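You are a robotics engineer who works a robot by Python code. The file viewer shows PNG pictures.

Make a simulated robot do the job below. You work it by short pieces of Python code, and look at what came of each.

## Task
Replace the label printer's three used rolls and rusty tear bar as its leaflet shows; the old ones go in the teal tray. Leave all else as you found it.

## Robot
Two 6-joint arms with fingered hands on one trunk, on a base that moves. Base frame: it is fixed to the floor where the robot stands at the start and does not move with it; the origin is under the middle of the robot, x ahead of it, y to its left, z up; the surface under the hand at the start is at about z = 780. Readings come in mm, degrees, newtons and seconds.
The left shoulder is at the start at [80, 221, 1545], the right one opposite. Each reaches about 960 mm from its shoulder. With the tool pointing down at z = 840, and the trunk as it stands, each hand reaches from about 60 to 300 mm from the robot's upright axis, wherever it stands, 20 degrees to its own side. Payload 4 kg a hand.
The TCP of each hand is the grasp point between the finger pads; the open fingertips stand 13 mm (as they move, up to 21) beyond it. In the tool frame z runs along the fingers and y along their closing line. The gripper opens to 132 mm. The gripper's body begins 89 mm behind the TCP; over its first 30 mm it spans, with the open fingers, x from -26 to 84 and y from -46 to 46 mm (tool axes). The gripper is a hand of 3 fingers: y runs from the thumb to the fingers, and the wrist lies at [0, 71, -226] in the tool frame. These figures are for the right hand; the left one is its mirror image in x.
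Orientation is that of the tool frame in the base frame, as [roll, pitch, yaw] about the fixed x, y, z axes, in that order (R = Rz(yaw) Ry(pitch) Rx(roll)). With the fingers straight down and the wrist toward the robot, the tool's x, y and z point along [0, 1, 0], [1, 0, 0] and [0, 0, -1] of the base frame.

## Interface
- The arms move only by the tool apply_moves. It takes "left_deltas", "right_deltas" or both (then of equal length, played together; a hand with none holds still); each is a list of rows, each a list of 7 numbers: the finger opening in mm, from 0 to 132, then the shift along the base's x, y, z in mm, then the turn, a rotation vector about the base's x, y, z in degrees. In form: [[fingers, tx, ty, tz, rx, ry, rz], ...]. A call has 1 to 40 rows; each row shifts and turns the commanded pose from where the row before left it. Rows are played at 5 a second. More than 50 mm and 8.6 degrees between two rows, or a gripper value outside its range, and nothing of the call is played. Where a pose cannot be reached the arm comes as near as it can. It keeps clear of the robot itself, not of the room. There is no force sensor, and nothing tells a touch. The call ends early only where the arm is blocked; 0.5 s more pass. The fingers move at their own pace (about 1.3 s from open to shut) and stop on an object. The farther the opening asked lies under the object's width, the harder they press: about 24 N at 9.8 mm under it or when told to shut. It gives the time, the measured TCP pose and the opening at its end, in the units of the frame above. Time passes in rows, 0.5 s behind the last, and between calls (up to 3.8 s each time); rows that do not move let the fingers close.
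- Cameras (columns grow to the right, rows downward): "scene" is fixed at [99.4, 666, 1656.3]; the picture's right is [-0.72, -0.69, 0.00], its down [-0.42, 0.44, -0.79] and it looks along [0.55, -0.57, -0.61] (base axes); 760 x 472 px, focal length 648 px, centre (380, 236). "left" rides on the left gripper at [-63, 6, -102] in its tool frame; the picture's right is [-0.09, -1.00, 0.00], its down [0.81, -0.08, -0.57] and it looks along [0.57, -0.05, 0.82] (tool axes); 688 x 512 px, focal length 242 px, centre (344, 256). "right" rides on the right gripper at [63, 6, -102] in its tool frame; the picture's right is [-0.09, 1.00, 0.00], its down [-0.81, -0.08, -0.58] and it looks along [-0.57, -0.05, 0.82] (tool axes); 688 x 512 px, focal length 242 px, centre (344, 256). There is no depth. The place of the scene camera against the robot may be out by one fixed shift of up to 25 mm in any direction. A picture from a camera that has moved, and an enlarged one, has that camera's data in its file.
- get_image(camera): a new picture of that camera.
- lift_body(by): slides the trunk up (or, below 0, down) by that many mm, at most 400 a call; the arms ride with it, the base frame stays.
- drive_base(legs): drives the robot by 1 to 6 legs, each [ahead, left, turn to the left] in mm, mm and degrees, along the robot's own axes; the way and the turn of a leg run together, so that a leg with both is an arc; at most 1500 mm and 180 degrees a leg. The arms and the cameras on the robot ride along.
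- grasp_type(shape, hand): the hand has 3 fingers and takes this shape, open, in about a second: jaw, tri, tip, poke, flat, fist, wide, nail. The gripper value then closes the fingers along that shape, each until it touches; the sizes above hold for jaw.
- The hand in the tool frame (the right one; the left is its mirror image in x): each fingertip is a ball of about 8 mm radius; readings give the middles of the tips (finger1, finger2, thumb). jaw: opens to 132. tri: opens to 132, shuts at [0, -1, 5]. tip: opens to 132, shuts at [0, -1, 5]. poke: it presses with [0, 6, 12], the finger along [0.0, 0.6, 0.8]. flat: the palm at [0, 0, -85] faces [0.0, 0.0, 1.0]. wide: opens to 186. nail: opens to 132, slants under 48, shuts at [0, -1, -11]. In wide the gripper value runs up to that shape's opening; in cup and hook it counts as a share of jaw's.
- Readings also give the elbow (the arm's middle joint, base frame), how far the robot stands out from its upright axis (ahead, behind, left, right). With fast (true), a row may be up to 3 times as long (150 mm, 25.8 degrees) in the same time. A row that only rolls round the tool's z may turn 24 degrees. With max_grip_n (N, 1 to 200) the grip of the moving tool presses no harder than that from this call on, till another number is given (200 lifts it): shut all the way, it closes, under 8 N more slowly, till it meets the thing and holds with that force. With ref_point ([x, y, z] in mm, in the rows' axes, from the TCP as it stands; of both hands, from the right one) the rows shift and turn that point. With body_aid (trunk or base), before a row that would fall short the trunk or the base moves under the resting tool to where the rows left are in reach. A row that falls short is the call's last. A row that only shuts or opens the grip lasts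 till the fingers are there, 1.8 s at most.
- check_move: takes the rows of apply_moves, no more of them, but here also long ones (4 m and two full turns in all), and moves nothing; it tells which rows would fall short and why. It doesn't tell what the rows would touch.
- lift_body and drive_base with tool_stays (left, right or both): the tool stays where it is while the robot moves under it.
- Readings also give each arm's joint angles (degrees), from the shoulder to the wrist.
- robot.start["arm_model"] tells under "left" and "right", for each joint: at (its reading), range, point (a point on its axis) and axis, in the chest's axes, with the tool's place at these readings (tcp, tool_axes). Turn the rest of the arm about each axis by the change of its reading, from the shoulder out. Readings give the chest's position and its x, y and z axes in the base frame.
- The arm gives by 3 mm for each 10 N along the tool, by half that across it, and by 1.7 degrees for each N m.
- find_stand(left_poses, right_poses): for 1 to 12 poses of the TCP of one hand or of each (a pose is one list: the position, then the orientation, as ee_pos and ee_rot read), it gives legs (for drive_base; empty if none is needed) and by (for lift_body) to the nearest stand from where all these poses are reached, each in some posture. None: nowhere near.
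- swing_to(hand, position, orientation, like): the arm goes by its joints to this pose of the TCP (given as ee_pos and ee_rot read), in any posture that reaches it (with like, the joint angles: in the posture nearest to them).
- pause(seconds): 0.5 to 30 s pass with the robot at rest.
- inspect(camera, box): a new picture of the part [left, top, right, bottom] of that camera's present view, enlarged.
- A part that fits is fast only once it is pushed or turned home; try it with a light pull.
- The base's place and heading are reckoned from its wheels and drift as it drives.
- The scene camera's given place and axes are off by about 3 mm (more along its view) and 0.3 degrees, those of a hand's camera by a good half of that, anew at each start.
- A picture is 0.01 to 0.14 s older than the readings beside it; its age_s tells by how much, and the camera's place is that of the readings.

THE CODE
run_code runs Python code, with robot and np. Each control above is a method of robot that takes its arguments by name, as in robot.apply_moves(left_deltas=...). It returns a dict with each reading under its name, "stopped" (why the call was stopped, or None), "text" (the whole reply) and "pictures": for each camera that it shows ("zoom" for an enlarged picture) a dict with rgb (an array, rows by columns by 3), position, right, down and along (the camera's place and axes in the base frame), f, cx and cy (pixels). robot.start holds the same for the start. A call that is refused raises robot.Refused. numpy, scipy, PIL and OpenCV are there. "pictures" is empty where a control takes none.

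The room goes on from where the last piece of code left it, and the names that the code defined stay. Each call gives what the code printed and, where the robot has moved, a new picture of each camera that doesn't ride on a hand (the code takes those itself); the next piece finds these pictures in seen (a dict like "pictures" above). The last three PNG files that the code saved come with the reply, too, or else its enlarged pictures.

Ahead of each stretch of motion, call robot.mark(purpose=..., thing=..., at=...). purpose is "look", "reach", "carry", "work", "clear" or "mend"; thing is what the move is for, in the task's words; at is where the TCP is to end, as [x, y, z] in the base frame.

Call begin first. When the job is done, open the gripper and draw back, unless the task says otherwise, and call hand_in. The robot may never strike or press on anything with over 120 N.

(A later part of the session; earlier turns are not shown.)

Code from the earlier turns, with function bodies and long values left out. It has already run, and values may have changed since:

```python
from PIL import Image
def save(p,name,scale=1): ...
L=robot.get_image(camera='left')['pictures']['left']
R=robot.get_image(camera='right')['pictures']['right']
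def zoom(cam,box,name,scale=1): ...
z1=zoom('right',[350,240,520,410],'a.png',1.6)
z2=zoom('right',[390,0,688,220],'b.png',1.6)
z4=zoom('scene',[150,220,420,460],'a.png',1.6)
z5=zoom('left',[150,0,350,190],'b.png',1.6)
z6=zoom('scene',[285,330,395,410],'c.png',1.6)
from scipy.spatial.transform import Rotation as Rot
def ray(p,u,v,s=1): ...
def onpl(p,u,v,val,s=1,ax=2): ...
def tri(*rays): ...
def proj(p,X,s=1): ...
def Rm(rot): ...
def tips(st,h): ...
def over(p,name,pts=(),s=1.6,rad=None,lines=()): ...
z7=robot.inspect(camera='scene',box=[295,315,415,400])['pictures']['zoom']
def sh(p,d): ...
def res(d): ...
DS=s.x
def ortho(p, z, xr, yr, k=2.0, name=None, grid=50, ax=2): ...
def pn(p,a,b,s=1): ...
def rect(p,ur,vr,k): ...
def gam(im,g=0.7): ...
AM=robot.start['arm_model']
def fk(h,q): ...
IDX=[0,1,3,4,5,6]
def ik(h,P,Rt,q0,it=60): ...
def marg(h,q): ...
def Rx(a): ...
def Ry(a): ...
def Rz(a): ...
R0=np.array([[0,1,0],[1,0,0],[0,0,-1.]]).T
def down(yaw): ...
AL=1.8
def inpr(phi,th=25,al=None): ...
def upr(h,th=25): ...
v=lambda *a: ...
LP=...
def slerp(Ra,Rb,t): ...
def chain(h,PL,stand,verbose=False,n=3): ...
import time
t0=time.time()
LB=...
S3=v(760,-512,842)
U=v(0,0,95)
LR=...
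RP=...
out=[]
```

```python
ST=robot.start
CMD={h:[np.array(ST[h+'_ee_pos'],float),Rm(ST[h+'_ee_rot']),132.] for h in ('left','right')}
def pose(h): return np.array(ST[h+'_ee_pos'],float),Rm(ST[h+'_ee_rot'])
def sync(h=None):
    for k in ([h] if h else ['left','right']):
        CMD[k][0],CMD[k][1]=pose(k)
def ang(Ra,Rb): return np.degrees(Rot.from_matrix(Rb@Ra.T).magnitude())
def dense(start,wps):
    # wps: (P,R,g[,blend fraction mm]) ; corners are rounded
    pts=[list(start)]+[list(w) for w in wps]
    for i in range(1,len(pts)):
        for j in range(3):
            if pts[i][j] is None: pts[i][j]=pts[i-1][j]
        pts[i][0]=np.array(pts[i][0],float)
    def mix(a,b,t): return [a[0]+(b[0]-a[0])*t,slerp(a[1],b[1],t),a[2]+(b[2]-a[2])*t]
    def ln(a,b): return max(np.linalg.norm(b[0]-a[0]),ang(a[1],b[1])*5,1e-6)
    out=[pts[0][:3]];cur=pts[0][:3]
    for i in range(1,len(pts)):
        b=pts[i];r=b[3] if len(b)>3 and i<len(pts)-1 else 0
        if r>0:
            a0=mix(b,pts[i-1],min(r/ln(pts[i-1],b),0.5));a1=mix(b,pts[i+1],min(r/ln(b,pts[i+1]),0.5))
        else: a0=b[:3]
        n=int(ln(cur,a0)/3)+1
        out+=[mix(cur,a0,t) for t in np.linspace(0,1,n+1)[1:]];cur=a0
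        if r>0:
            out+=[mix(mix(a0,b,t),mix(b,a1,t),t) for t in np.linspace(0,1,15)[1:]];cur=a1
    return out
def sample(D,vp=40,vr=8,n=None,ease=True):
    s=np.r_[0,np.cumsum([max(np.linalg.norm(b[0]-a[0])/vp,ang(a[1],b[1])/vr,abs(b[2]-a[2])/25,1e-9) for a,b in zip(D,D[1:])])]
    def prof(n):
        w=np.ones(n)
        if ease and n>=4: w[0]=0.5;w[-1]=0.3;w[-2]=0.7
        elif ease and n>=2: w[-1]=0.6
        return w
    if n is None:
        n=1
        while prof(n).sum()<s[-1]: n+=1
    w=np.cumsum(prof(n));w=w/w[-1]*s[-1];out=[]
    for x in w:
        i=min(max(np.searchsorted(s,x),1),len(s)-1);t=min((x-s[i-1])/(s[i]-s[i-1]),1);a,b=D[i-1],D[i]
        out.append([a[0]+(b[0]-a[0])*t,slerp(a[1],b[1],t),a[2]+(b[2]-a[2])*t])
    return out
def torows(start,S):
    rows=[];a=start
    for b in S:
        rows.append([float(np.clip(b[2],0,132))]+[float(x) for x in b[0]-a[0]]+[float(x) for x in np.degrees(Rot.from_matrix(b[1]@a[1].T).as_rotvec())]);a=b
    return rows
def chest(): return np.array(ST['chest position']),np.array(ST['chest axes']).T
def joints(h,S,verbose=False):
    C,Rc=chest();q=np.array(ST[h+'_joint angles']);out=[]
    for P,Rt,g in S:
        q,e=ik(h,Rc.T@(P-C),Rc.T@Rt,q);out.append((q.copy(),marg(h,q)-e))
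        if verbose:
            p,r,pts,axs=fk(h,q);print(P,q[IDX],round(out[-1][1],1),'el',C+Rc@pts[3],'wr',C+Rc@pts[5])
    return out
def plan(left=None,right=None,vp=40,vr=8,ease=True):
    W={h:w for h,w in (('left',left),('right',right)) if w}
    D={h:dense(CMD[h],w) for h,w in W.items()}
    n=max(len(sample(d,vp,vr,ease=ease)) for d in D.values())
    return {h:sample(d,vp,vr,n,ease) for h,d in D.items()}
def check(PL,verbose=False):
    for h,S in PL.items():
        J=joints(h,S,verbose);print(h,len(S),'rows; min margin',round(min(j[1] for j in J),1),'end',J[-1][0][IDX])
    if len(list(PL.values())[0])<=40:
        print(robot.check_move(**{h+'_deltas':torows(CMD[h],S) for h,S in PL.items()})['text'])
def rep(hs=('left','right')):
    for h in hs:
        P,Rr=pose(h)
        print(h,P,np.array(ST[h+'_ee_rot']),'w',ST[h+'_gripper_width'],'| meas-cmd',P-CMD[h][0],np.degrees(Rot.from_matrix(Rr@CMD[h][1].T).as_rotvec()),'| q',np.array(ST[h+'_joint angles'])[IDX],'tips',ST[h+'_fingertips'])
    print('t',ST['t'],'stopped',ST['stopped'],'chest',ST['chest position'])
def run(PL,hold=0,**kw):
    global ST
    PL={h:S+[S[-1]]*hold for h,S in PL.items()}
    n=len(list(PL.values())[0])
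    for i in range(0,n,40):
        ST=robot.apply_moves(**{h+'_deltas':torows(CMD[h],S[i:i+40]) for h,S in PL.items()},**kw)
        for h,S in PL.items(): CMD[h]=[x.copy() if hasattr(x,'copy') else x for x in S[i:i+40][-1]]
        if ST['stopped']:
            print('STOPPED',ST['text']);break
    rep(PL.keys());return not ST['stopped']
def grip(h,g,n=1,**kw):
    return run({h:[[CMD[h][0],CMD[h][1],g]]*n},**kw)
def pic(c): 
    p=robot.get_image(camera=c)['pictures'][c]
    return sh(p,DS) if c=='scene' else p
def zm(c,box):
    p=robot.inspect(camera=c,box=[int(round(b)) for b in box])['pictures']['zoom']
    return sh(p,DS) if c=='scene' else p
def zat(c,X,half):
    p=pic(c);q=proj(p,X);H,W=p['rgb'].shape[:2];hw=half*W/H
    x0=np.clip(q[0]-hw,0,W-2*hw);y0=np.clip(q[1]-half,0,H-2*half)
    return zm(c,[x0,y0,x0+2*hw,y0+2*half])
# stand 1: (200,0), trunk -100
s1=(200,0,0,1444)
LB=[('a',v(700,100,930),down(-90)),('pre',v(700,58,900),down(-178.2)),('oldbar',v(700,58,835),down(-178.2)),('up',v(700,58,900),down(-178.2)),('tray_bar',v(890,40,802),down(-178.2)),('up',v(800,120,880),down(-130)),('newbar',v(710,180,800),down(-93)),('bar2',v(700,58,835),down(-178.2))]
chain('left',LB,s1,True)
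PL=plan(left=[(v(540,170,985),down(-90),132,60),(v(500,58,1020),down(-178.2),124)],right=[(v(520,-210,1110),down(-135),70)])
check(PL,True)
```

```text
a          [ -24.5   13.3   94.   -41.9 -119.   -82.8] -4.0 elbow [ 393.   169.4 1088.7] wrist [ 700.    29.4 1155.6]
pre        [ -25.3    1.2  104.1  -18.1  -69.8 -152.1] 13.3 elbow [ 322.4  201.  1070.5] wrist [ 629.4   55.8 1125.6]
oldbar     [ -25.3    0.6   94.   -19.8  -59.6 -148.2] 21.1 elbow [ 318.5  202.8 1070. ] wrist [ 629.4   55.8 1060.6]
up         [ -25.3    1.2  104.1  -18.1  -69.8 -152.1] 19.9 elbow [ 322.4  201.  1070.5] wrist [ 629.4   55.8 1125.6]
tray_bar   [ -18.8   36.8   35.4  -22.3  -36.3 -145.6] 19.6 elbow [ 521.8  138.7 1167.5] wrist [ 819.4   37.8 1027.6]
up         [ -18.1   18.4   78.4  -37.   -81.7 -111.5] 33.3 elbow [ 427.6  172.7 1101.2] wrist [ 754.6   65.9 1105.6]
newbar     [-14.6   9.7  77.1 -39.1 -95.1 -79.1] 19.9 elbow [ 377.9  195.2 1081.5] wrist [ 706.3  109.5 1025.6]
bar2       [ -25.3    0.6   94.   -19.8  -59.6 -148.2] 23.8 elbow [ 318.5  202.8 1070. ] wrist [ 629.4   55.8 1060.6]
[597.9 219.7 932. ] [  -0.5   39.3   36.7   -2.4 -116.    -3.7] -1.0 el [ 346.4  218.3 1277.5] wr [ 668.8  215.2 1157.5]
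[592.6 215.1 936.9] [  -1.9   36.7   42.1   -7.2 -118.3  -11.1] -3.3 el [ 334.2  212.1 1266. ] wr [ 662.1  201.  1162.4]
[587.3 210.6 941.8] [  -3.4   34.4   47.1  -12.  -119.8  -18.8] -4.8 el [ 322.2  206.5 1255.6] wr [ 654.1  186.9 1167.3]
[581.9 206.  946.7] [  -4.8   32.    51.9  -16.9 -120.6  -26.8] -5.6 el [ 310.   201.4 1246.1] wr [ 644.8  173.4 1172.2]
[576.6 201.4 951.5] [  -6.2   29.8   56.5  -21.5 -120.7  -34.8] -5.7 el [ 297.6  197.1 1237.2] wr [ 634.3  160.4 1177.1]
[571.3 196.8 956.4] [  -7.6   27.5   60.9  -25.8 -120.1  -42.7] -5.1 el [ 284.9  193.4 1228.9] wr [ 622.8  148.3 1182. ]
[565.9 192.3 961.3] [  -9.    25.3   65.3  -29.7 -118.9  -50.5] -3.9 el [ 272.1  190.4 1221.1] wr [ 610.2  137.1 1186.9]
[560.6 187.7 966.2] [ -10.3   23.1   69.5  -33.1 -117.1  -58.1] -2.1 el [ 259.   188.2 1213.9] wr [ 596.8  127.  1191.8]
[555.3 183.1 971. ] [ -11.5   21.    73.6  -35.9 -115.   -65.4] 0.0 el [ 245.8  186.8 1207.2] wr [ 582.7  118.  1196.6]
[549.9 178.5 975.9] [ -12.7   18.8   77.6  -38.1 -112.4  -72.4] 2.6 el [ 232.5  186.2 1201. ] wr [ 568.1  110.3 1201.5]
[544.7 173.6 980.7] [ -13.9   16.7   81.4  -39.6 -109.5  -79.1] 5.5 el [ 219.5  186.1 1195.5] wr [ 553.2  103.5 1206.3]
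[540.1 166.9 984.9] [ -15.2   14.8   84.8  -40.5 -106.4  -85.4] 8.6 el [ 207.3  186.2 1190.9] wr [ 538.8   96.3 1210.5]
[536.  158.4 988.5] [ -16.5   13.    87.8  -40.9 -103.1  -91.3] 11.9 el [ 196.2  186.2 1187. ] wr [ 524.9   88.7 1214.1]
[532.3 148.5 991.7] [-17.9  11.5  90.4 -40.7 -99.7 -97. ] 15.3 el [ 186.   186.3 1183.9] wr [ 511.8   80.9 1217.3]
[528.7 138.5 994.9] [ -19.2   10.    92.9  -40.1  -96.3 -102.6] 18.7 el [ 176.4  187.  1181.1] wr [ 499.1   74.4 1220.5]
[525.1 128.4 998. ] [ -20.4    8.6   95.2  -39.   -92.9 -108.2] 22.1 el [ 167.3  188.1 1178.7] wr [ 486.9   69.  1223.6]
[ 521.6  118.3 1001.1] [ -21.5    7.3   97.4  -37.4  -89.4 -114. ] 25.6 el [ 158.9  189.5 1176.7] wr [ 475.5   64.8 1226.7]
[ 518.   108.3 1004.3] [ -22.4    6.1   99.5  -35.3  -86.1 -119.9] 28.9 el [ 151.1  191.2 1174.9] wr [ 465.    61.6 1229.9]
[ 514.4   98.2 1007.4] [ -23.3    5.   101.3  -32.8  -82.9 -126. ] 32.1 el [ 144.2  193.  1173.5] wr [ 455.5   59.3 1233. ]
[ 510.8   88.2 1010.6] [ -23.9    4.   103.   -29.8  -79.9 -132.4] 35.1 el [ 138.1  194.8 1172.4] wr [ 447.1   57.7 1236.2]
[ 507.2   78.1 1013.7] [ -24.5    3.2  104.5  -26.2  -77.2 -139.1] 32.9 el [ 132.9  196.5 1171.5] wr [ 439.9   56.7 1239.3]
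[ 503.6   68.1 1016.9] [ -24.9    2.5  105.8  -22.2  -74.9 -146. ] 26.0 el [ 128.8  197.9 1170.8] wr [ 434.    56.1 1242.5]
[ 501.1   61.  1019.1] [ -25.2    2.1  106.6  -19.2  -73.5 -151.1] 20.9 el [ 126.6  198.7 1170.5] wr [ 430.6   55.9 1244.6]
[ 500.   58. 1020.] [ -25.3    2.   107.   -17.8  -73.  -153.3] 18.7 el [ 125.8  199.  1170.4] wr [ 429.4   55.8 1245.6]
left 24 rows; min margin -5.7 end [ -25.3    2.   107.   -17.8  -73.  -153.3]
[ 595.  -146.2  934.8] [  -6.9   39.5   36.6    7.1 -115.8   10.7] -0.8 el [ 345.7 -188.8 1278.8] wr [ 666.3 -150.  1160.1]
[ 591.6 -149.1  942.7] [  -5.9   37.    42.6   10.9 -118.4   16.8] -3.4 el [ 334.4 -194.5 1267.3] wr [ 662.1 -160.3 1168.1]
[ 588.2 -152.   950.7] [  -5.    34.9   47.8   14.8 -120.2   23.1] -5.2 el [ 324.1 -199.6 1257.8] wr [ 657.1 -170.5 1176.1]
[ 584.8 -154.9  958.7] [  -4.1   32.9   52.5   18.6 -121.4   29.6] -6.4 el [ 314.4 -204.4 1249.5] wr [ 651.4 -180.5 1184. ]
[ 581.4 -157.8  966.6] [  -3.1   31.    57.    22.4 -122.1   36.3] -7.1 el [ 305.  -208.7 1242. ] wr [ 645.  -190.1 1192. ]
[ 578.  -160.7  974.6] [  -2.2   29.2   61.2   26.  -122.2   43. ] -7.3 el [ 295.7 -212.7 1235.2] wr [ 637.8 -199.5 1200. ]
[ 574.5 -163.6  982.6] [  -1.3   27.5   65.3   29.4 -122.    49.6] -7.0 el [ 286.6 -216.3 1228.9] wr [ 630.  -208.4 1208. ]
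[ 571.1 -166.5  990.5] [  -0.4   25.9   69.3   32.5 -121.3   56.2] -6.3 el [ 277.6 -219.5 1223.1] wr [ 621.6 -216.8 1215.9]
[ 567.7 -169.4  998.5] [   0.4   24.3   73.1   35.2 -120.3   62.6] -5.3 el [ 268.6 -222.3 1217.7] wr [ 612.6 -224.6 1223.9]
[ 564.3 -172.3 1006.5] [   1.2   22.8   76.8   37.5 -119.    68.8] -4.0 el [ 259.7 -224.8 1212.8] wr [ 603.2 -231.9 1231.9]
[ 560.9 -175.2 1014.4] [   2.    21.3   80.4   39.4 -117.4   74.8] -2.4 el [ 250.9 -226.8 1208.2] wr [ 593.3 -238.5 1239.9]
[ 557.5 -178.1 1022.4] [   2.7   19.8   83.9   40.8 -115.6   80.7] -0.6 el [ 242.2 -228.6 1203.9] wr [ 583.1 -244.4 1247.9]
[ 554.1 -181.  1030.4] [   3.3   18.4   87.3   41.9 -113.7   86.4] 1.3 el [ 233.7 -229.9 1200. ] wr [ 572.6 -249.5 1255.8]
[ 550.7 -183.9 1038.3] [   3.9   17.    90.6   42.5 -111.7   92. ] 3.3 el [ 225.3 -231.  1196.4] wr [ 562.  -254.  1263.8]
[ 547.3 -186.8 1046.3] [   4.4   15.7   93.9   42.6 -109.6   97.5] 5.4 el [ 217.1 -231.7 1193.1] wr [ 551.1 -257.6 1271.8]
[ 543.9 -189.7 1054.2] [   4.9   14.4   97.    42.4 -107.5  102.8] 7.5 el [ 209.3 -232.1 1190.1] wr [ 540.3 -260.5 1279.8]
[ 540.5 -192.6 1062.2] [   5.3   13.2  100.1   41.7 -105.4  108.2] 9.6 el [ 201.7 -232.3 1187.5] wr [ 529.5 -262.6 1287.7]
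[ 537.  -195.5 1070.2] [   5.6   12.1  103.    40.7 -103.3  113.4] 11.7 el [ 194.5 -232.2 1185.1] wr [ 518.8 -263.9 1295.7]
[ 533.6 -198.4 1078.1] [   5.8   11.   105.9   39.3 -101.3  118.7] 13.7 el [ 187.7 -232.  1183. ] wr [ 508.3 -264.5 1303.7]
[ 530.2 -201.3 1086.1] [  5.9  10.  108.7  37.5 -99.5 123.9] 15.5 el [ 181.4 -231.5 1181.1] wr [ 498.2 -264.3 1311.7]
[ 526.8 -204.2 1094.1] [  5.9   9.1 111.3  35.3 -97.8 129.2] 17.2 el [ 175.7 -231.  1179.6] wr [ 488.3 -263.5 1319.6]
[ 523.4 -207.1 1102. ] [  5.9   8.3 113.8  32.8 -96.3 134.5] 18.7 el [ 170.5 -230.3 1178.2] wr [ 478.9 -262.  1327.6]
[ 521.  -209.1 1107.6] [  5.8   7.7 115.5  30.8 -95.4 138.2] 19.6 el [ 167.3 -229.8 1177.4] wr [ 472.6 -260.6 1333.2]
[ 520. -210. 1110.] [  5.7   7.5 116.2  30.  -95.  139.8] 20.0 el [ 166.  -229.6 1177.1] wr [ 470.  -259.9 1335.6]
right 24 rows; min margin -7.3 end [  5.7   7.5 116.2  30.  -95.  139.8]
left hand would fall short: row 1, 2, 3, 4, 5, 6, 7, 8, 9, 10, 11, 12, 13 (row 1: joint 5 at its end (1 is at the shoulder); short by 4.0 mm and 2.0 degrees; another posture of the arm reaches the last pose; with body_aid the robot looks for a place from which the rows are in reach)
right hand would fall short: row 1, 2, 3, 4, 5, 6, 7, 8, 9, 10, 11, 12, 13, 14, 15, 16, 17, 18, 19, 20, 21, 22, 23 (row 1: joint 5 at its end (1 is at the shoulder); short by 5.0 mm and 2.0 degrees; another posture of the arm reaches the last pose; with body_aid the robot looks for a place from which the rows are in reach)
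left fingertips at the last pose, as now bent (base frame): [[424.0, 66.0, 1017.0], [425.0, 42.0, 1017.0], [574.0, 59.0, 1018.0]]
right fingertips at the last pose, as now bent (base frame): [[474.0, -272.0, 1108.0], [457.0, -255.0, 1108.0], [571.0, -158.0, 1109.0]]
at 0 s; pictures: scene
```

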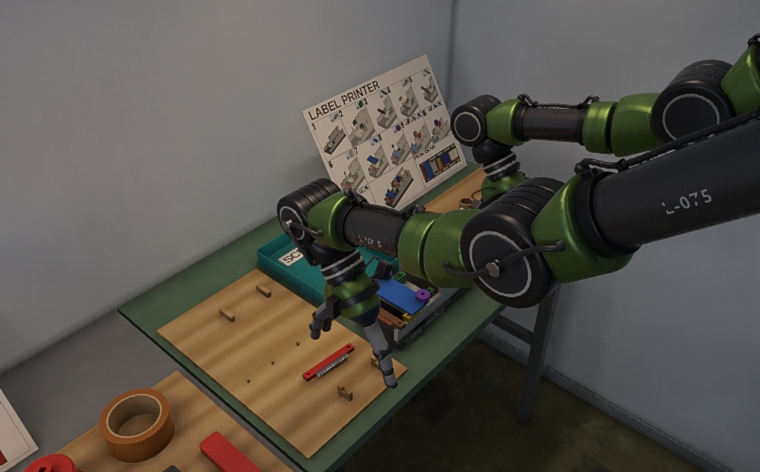

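```python
def qof(h,P,Rt,q0=None):
    C,Rc=chest();q,e=ik(h,Rc.T@(np.array(P)-C),Rc.T@Rt,np.array(ST[h+'_joint angles']) if q0 is None else q0,150);return q
def jw(h,A,B,qa=None,qb0=None,n=14,lead=None):
    # waypoints from pose A to pose B, straight in joint space
    C,Rc=chest();qa=qof(h,A[0],A[1],qa)
    if qb0 is None:
        qb0=qa
        for t in np.linspace(0,1,7)[1:]: qb0=qof(h,A[0]+(np.array(B[0])-A[0])*t,slerp(A[1],B[1],t),qb0)
    qb=qof(h,B[0],B[1],qb0);out=[]
    for t in np.linspace(0,1,n+1)[1:]:
        q=qa+(qb-qa)*t
        if lead: q[5]=qa[5]+(qb[5]-qa[5])*t**lead
        p,r,_,_=fk(h,q);out.append((C+Rc@p,Rc@r,A[2]+(B[2]-A[2])*t))
    out[-1]=(np.array(B[0],float),B[1],B[2])
    return out
wl=jw('left',CMD['left'],(v(485,58,1005),down(-178.2),124),qb0=[-25,2,0,107,-18,-73,-153],lead=0.7)
wr=jw('right',CMD['right'],(v(505,-220,1085),down(-135),70),qb0=[6,7,0,116,30,-95,140],lead=0.6)
PL=plan(left=wl,right=wr)
check(PL)
print(np.array([s[0] for s in PL['left']])[::3],np.array([s[0] for s in PL['right']])[::3])
```

```text
left 26 rows; min margin 2.0 end [ -26.2   -0.5  107.2  -18.6  -71.2 -151.6]
right 26 rows; min margin 1.7 end [  7.4   3.9 116.1  30.7 -92.5 136.6]
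every row is in reach
left fingertips at the last pose, as now bent (base frame): [[409.0, 67.0, 1002.0], [410.0, 43.0, 1002.0], [558.0, 59.0, 1003.0]]
right fingertips at the last pose, as now bent (base frame): [[459.0, -281.0, 1082.0], [442.0, -264.0, 1082.0], [556.0, -167.0, 1083.0]]
[[ 607.2  214.4  927.4]
 [ 635.4  166.8  919.9]
 [ 636.8  119.   923.9]
 [ 621.1   78.3  932.1]
 [ 593.6   48.9  941.4]
 [ 560.5   34.   951.3]
 [ 528.8   32.2  963.1]
 [ 502.8   41.3  979.8]
 [ 486.6   56.2 1002.2]] [[ 602.6 -148.1  930.5]
 [ 630.5 -170.4  933.1]
 [ 640.3 -194.9  944.5]
 [ 637.5 -217.3  960.4]
 [ 623.3 -234.2  979.2]
 [ 600.5 -243.8 1000.2]
 [ 571.9 -244.8 1023.8]
 [ 539.6 -236.8 1051.4]
 [ 508.5 -221.9 1081.5]]
at 0 s; pictures: scene
```

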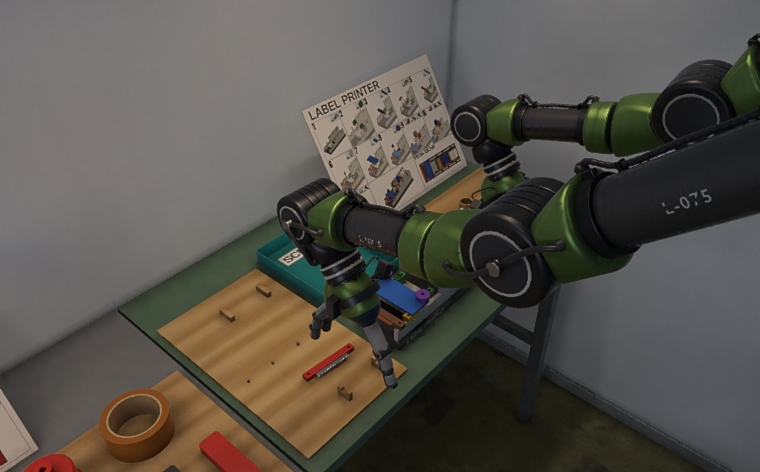

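```python
robot.mark(purpose='reach',thing='rusty tear bar',at=[700,58,836])
run(PL)
A_L=pic('left');A_R=pic('right');A_S=zm('scene',[240,170,540,356]);ST_A=ST
save(A_L,'a.png',1.6);save(A_R,'b.png',1.6);save(A_S,'c.png',1.6)
```

```text
left [ 483.5   56.4 1005.2] [179.8  -0.1 -88. ] w 124.4 | meas-cmd [-1.5 -1.6  0.2] [-0.1  0.2  0.2] | q [ -26.6   -0.8  107.7  -18.9  -71.4 -151. ] tips [[-11.9, 69.8, 5.5], [11.1, 70.6, 5.5], [-0.2, -71.2, 4.3]]
right [ 501.8 -221.7 1086.1] [179.7   0.  -45. ] w 69.2 | meas-cmd [-3.2 -1.7  1.1] [-0.2  0.2 -0. ] | q [  7.7   3.4 117.   30.7 -93.1 136.6] tips [[12.6, 43.2, 5.4], [-12.2, 44.0, 5.3], [-0.5, -43.4, 3.8]]
t 6.7 stopped None chest [2.6, -0.8, 1544.0]
at 7 s; pictures: scene, a.png, b.png, c.png
```

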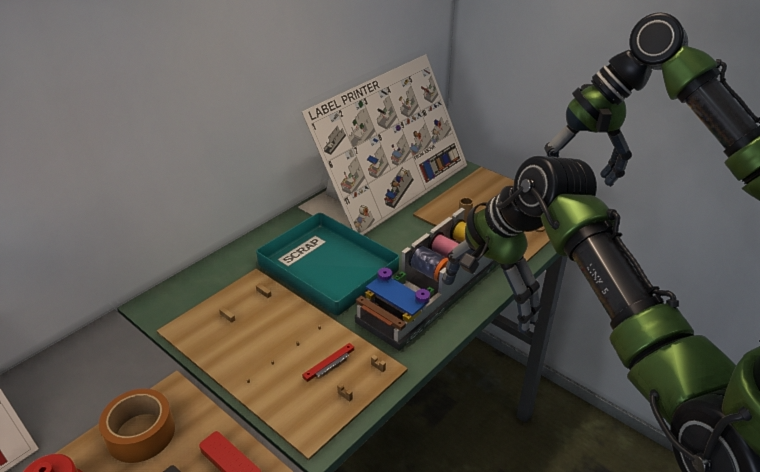

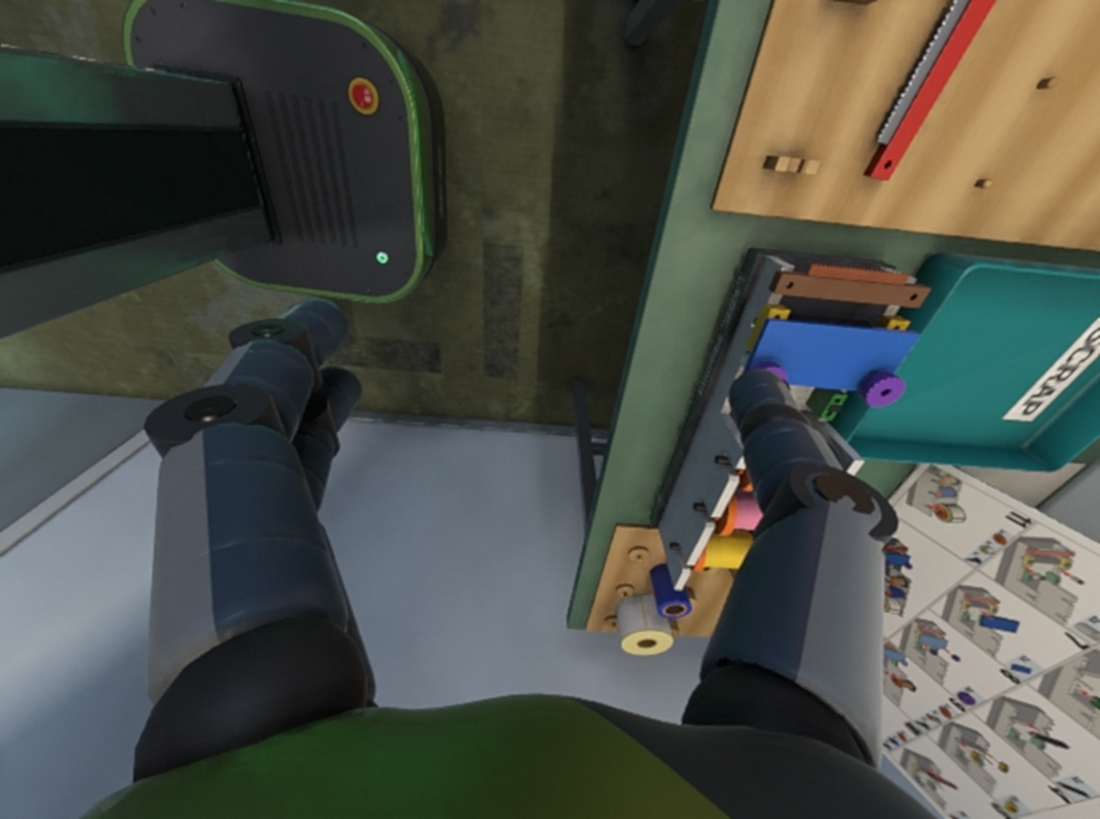

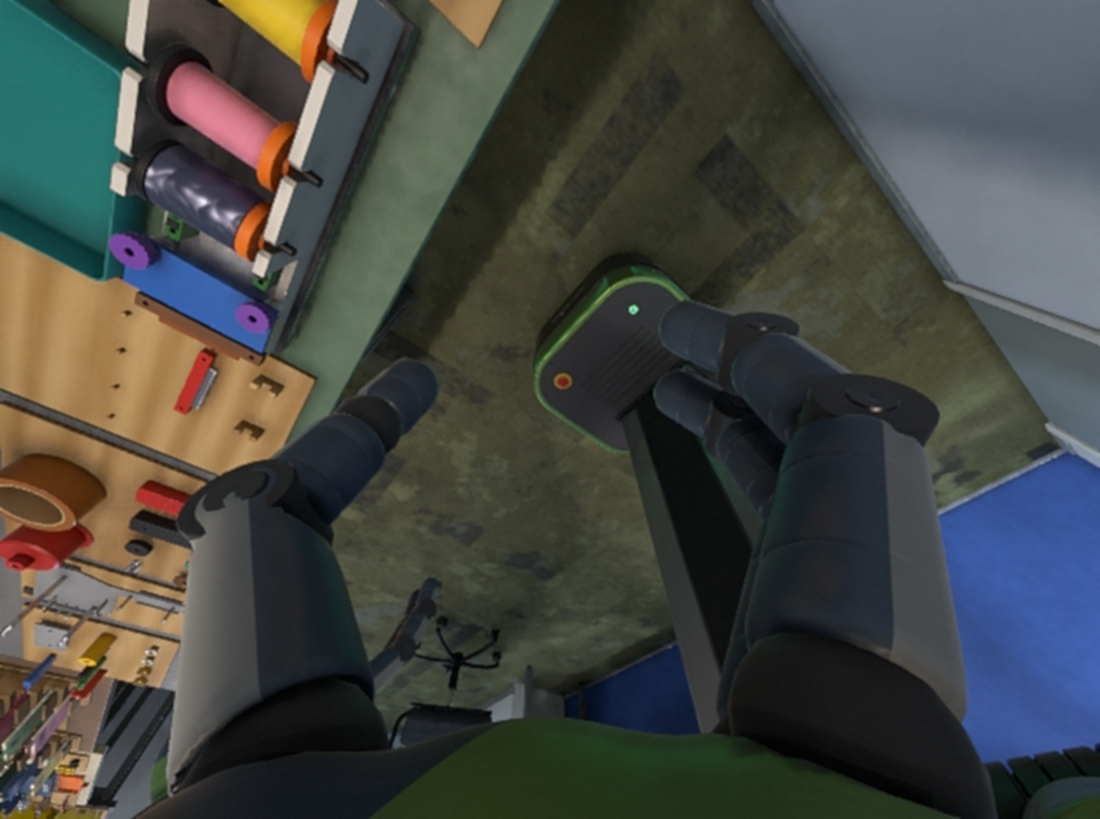

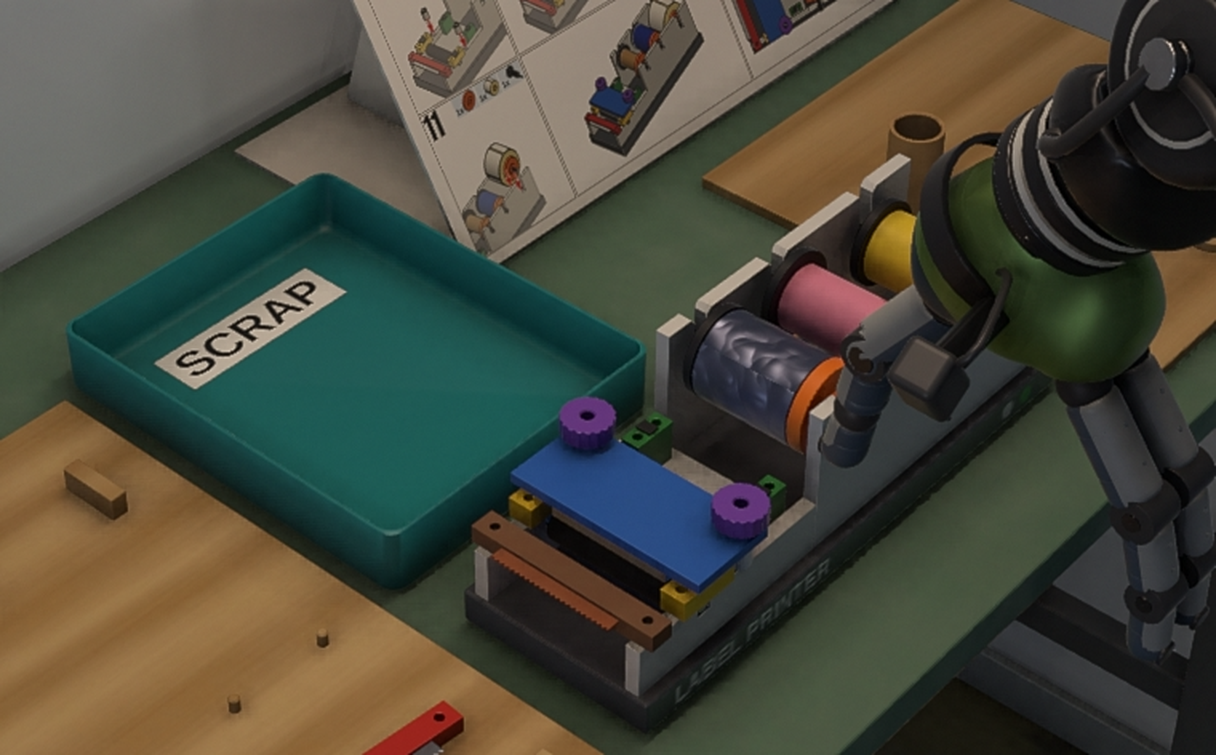

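```python
print(ST['text'])
B_S=zm('scene',[345,255,455,350]);B_L=zm('left',[450,145,600,260]);B_R=zm('right',[50,0,250,240])
save(B_S,'a.png',1.6);save(B_L,'b.png',1.6);save(B_R,'c.png',1.6)
B_S2=zm('scene',[395,190,500,290]);B_L2=zm('left',[350,270,500,420])
```

```text
t: 6.7
left_ee_pos: [483.5, 56.4, 1005.2]
left_ee_rot: [179.8, -0.1, -88.0]
left_gripper_width: 124.4
left_shape: jaw
left_fingertips: [[-11.9, 69.8, 5.5], [11.1, 70.6, 5.5], [-0.2, -71.2, 4.3]]
left_joint angles: [-26.6, -0.8, 0.0, 107.7, -18.9, -71.4, -151.0]
left_elbow: [111.3, 205.6, 1169.6]
right_ee_pos: [501.8, -221.7, 1086.1]
right_ee_rot: [179.7, 0.0, -45.0]
right_gripper_width: 69.2
right_shape: jaw
right_fingertips: [[12.6, 43.2, 5.4], [-12.2, 44.0, 5.3], [-0.5, -43.4, 3.8]]
right_joint angles: [7.7, 3.4, 0.0, 117.0, 30.7, -93.1, 136.6]
right_elbow: [140.3, -229.0, 1170.4]
left joints allow a turn about the tool's z of: [10.0, -80.0]
right joints allow a turn about the tool's z of: [30.0, -40.0]
trunk travel left (down, up): [-798.0, 42.0]
robot x, y, heading: [0.6, 1.2, -0.0]
stands out: [568.0, 290.0, 316.0, 327.0]
chest position: [2.6, -0.8, 1544.0]
chest axes: [[1.0, 0.0, -0.0018], [0.0, 1.0, 0.0004], [0.0018, -0.0004, 1.0]]
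at 7 s; pictures: a.png, b.png, c.png
```

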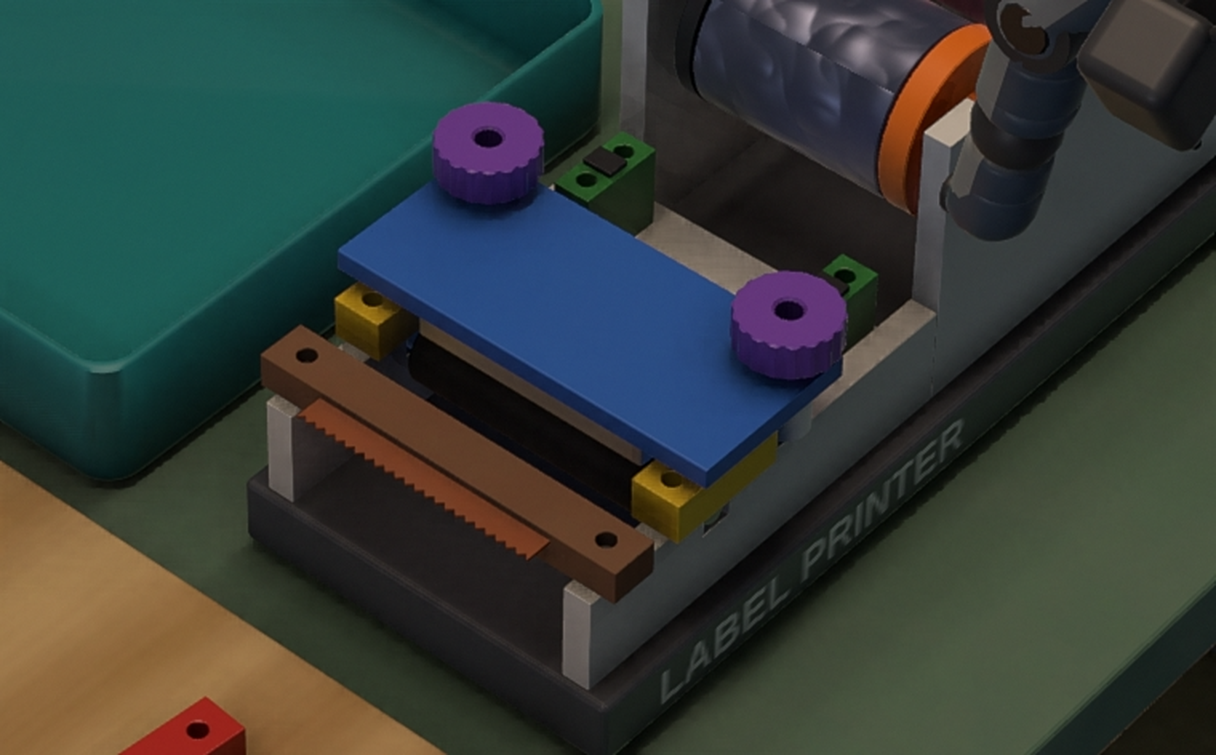

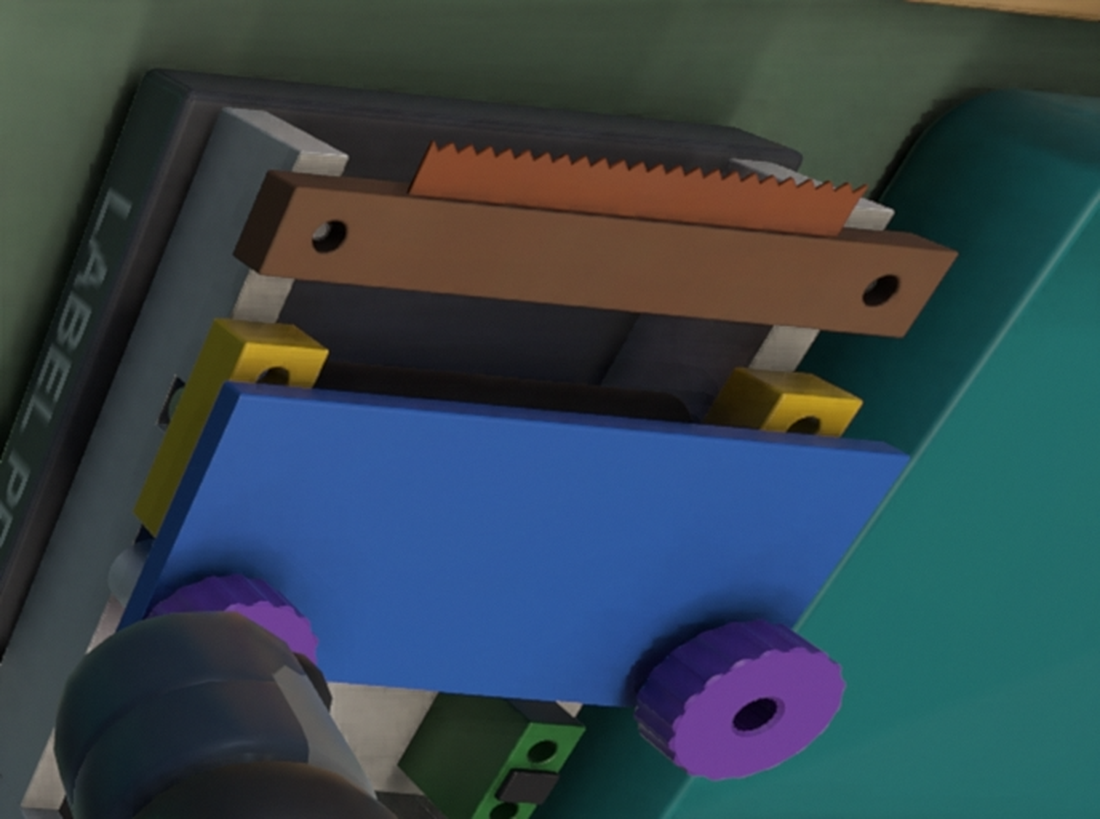

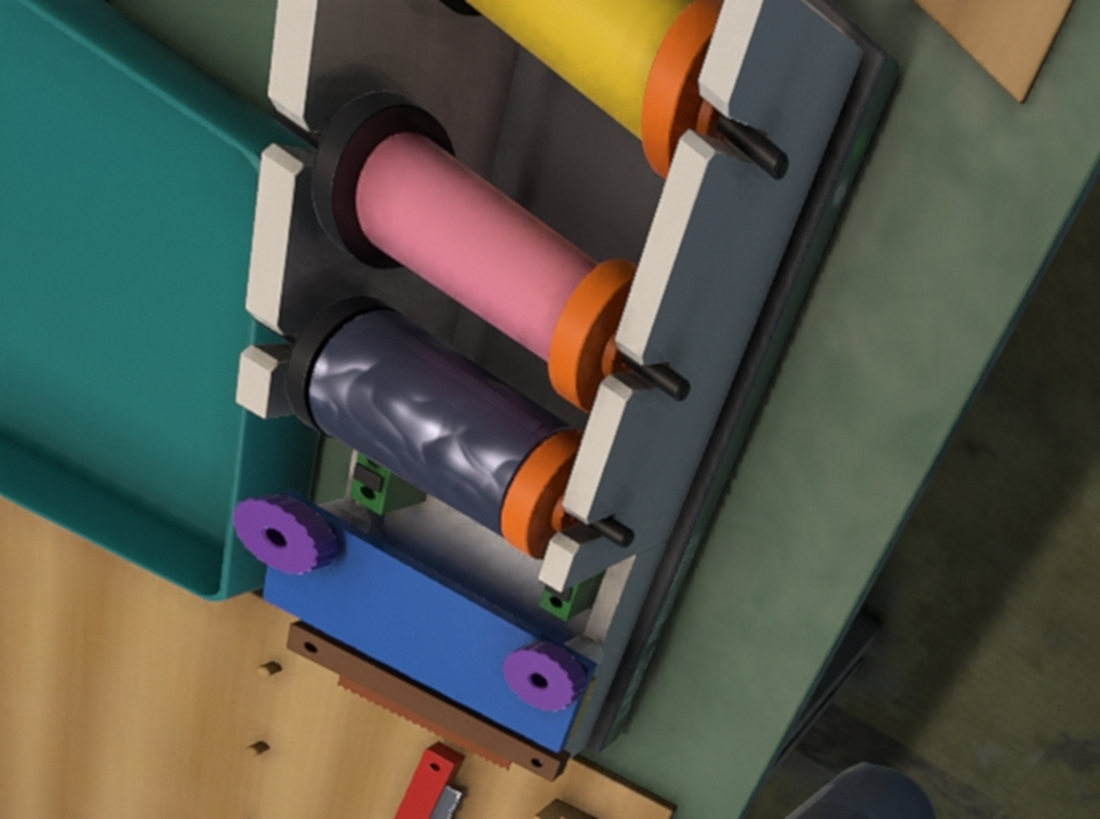

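```python
save(B_S2,'a.png',1.6);save(B_L2,'b.png',1.6)
zz3=robot.inspect(camera='scene',box=[330,180,410,240])['pictures']['zoom']
Image.fromarray(gam(rect(zz3,(-400,-280),(0,100),8))).save('c.png')
```

```text
at 7 s; pictures: a.png, b.png, c.png
```

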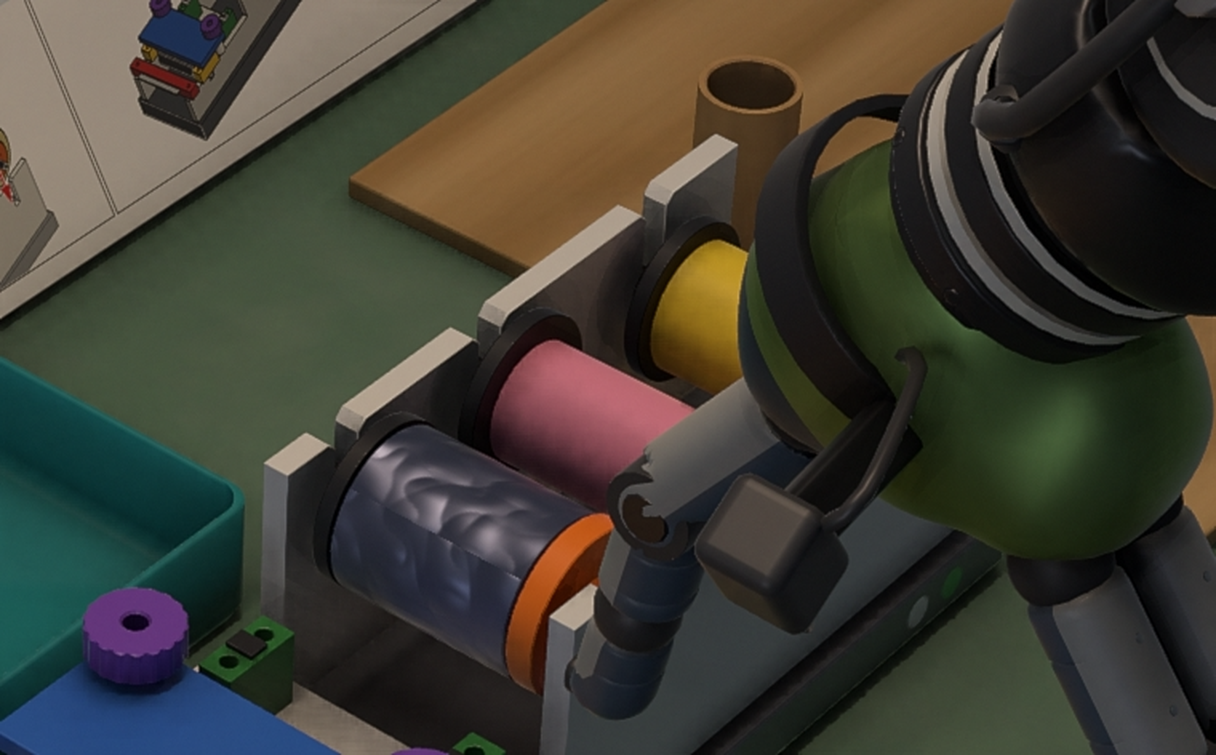

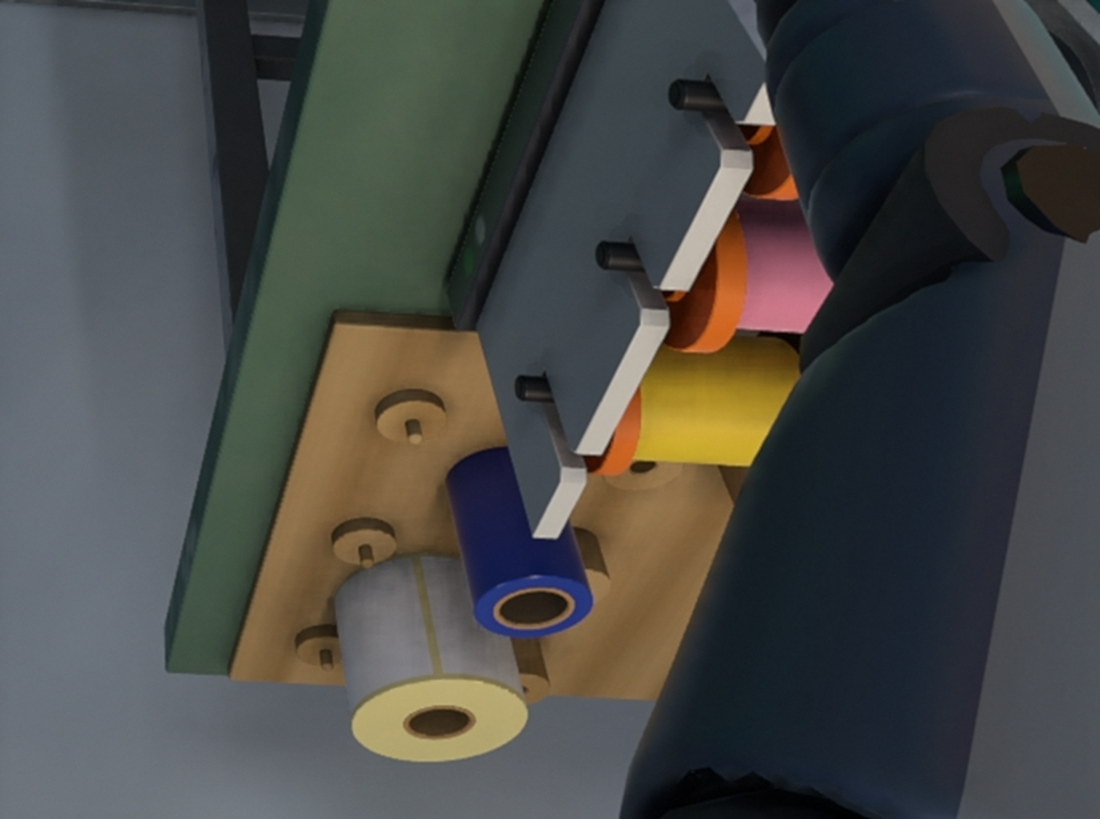

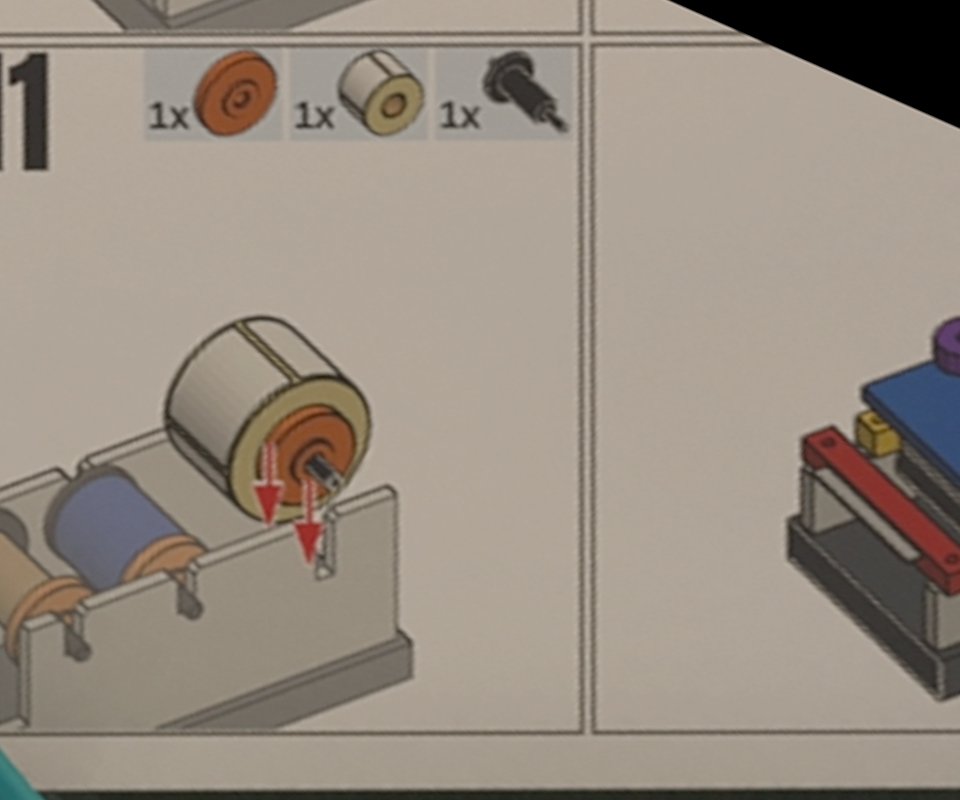

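```python
def T(*a):
    x,e=tri(*[ray(p,u,vv,1.6) for p,u,vv in a]);return x,e
for n,a in dict(
 holeN=[(B_S,606,540),(B_L,329,235),(B_R,537,762)],
 holeF=[(B_S,307,355),(B_L,881,289),(B_R,310,647)],
 holeN_LR=[(B_L,329,235),(B_R,537,762)],holeF_LR=[(B_L,881,289),(B_R,310,647)],
 knobF=[(B_S,488,138),(B_L,757,715),(B_R,276,538)],
 newhole=[(B_S,198,730),(B_R,434,767),(z5,363,135)],
 stub1=[(z2,114,282),(B_L2,677,95),(B_R,626,537)],
 stub2=[(z2,98,674),(B_L2,603,256),(B_R,682,389)],
 stub3=[(z1,433,92),(B_L2,521,389),(B_R,780,165)],
 bluetop=[(z1,597,503),(B_L2,533,607)],whitetop=[(z1,519,692),(B_L2,439,721)],
 peg1=[(z1,384,292),(B_L2,415,438)],sock1=[(z1,728,279),(B_L2,641,465)],
 wallendN=[(z1,500,334),(B_L2,532,537)],
 boardc=[(z1,227,135),(B_L2,333,323),(B_R,1020,98)]).items(): print(n,*T(*a))
print('core top',onpl(B_S2,750,83,842,1.6))
for n,p in dict(a=(70,325),b=(323,174),c=(645,342),d=(393,535)).items(): print('tray',n,onpl(A_S,*p,815,1.6))
print('tray corner',T((B_S,103,366),(B_R,217,597)),onpl(B_S,103,483,780,1.6))
```

```text
holeN [654.6  57.7 838.5] [1.  3.6 3. ]
holeF [745.7  60.9 838.4] [1.1 3.3 3.4]
holeN_LR [653.8  56.8 839.8] [3.2 3.2]
holeF_LR [744.7  59.9 840. ] [3.2 3.2]
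knobF [747.7  -3.  864. ] [1.7 3.5 3.1]
newhole [708.9 135.1 797.7] [1.1 2.5 1.3]
stub1 [646.8 -84.  865.5] [2.2 3.6 3.9]
stub2 [ 649.2 -144.1  864.8] [1.9 3.5 3.6]
stub3 [ 652.  -218.2  854.5] [1.4 3.4 3.5]
bluetop [ 713.  -385.5  831.8] [1.3 1.3]
whitetop [ 703.8 -493.1  829.2] [0.2 0.2]
peg1 [ 657.3 -332.4  795.5] [1.4 1.4]
sock1 [ 748.5 -328.6  802.6] [2.5 2.5]
wallendN [ 661.3 -261.6  876.7] [1.8 1.8]
boardc [ 616.3 -279.4  785.5] [1.4 4.1 4.3]
core top [ 800.9 -321.   842. ]
tray a [1026.6   88.7  815. ]
tray b [1032.3  -90.3  815. ]
tray c [ 804.6 -104.3  815. ]
tray d [793.3  81.7 815. ]
tray corner (array([794.7,  82.6, 818.2]), array([1.5, 1.5])) [793.8  84.4 780. ]
at 7 s; pictures: none, as the robot has not moved
```

```python
SHOT=[0];STAND=[0]
def tag(p,cam,shot,stand):
    p['cam']=cam;p['shot']=shot;p['stand']=stand;return p
for p in (L,z5): tag(p,'left','t0',0)
for p in (R,z1,z2): tag(p,'right','t0',0)
for p in (A_L,B_L,B_L2): tag(p,'left','tA',0)
for p in (A_R,B_R): tag(p,'right','tA',0)
z6s=sh(z6,DS);z4s=sh(z4,DS);z7s=sh(z7,DS)
for p in (z6s,z4s,z7s,A_S,B_S,B_S2): tag(p,'scene','s',0)
def pic(c):
    p=robot.get_image(camera=c)['pictures'][c]
    return tag(sh(p,DS),c,'s',0) if c=='scene' else tag(dict(p),c,'t%.1f'%ST['t'],STAND[0])
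def zm(c,box):
    p=robot.inspect(camera=c,box=[int(round(b)) for b in box])['pictures']['zoom']
    return tag(sh(p,DS),c,'s',0) if c=='scene' else tag(dict(p),c,'t%.1f'%ST['t'],STAND[0])
ST=robot.drive_base(legs=[[216,0,0]]);STAND[0]=1
sync();rep();print(ST['robot x, y, heading'])
C_L=zat('left',v(700,58,838),75);C_Lf=pic('left');C_R=pic('right');ST_C=ST
save(C_L,'a.png',1.6);save(C_Lf,'b.png',1.6);save(C_R,'c.png',1.6)
```

```text
left [ 702.9   59.9 1006.6] [-180.    -0.1  -87.7] w 124.4 | meas-cmd [0. 0. 0.] [0. 0. 0.] | q [ -26.6   -0.8  107.6  -18.9  -71.4 -151. ] tips [[-12.8, 69.5, 5.0], [11.1, 70.6, 5.5], [-0.2, -71.2, 4.3]]
right [ 720.9 -217.7 1086.7] [179.8   0.2 -44.7] w 69.2 | meas-cmd [0. 0. 0.] [0. 0. 0.] | q [  7.7   3.3 117.   30.7 -93.1 136.6] tips [[12.6, 43.2, 5.4], [-12.2, 44.0, 5.3], [-0.5, -43.4, 3.8]]
t 9.4 stopped None chest [220.4, -0.1, 1544.9]
[219.4, 0.6, 0.6]
at 9 s; pictures: scene, a.png, b.png, c.png
```

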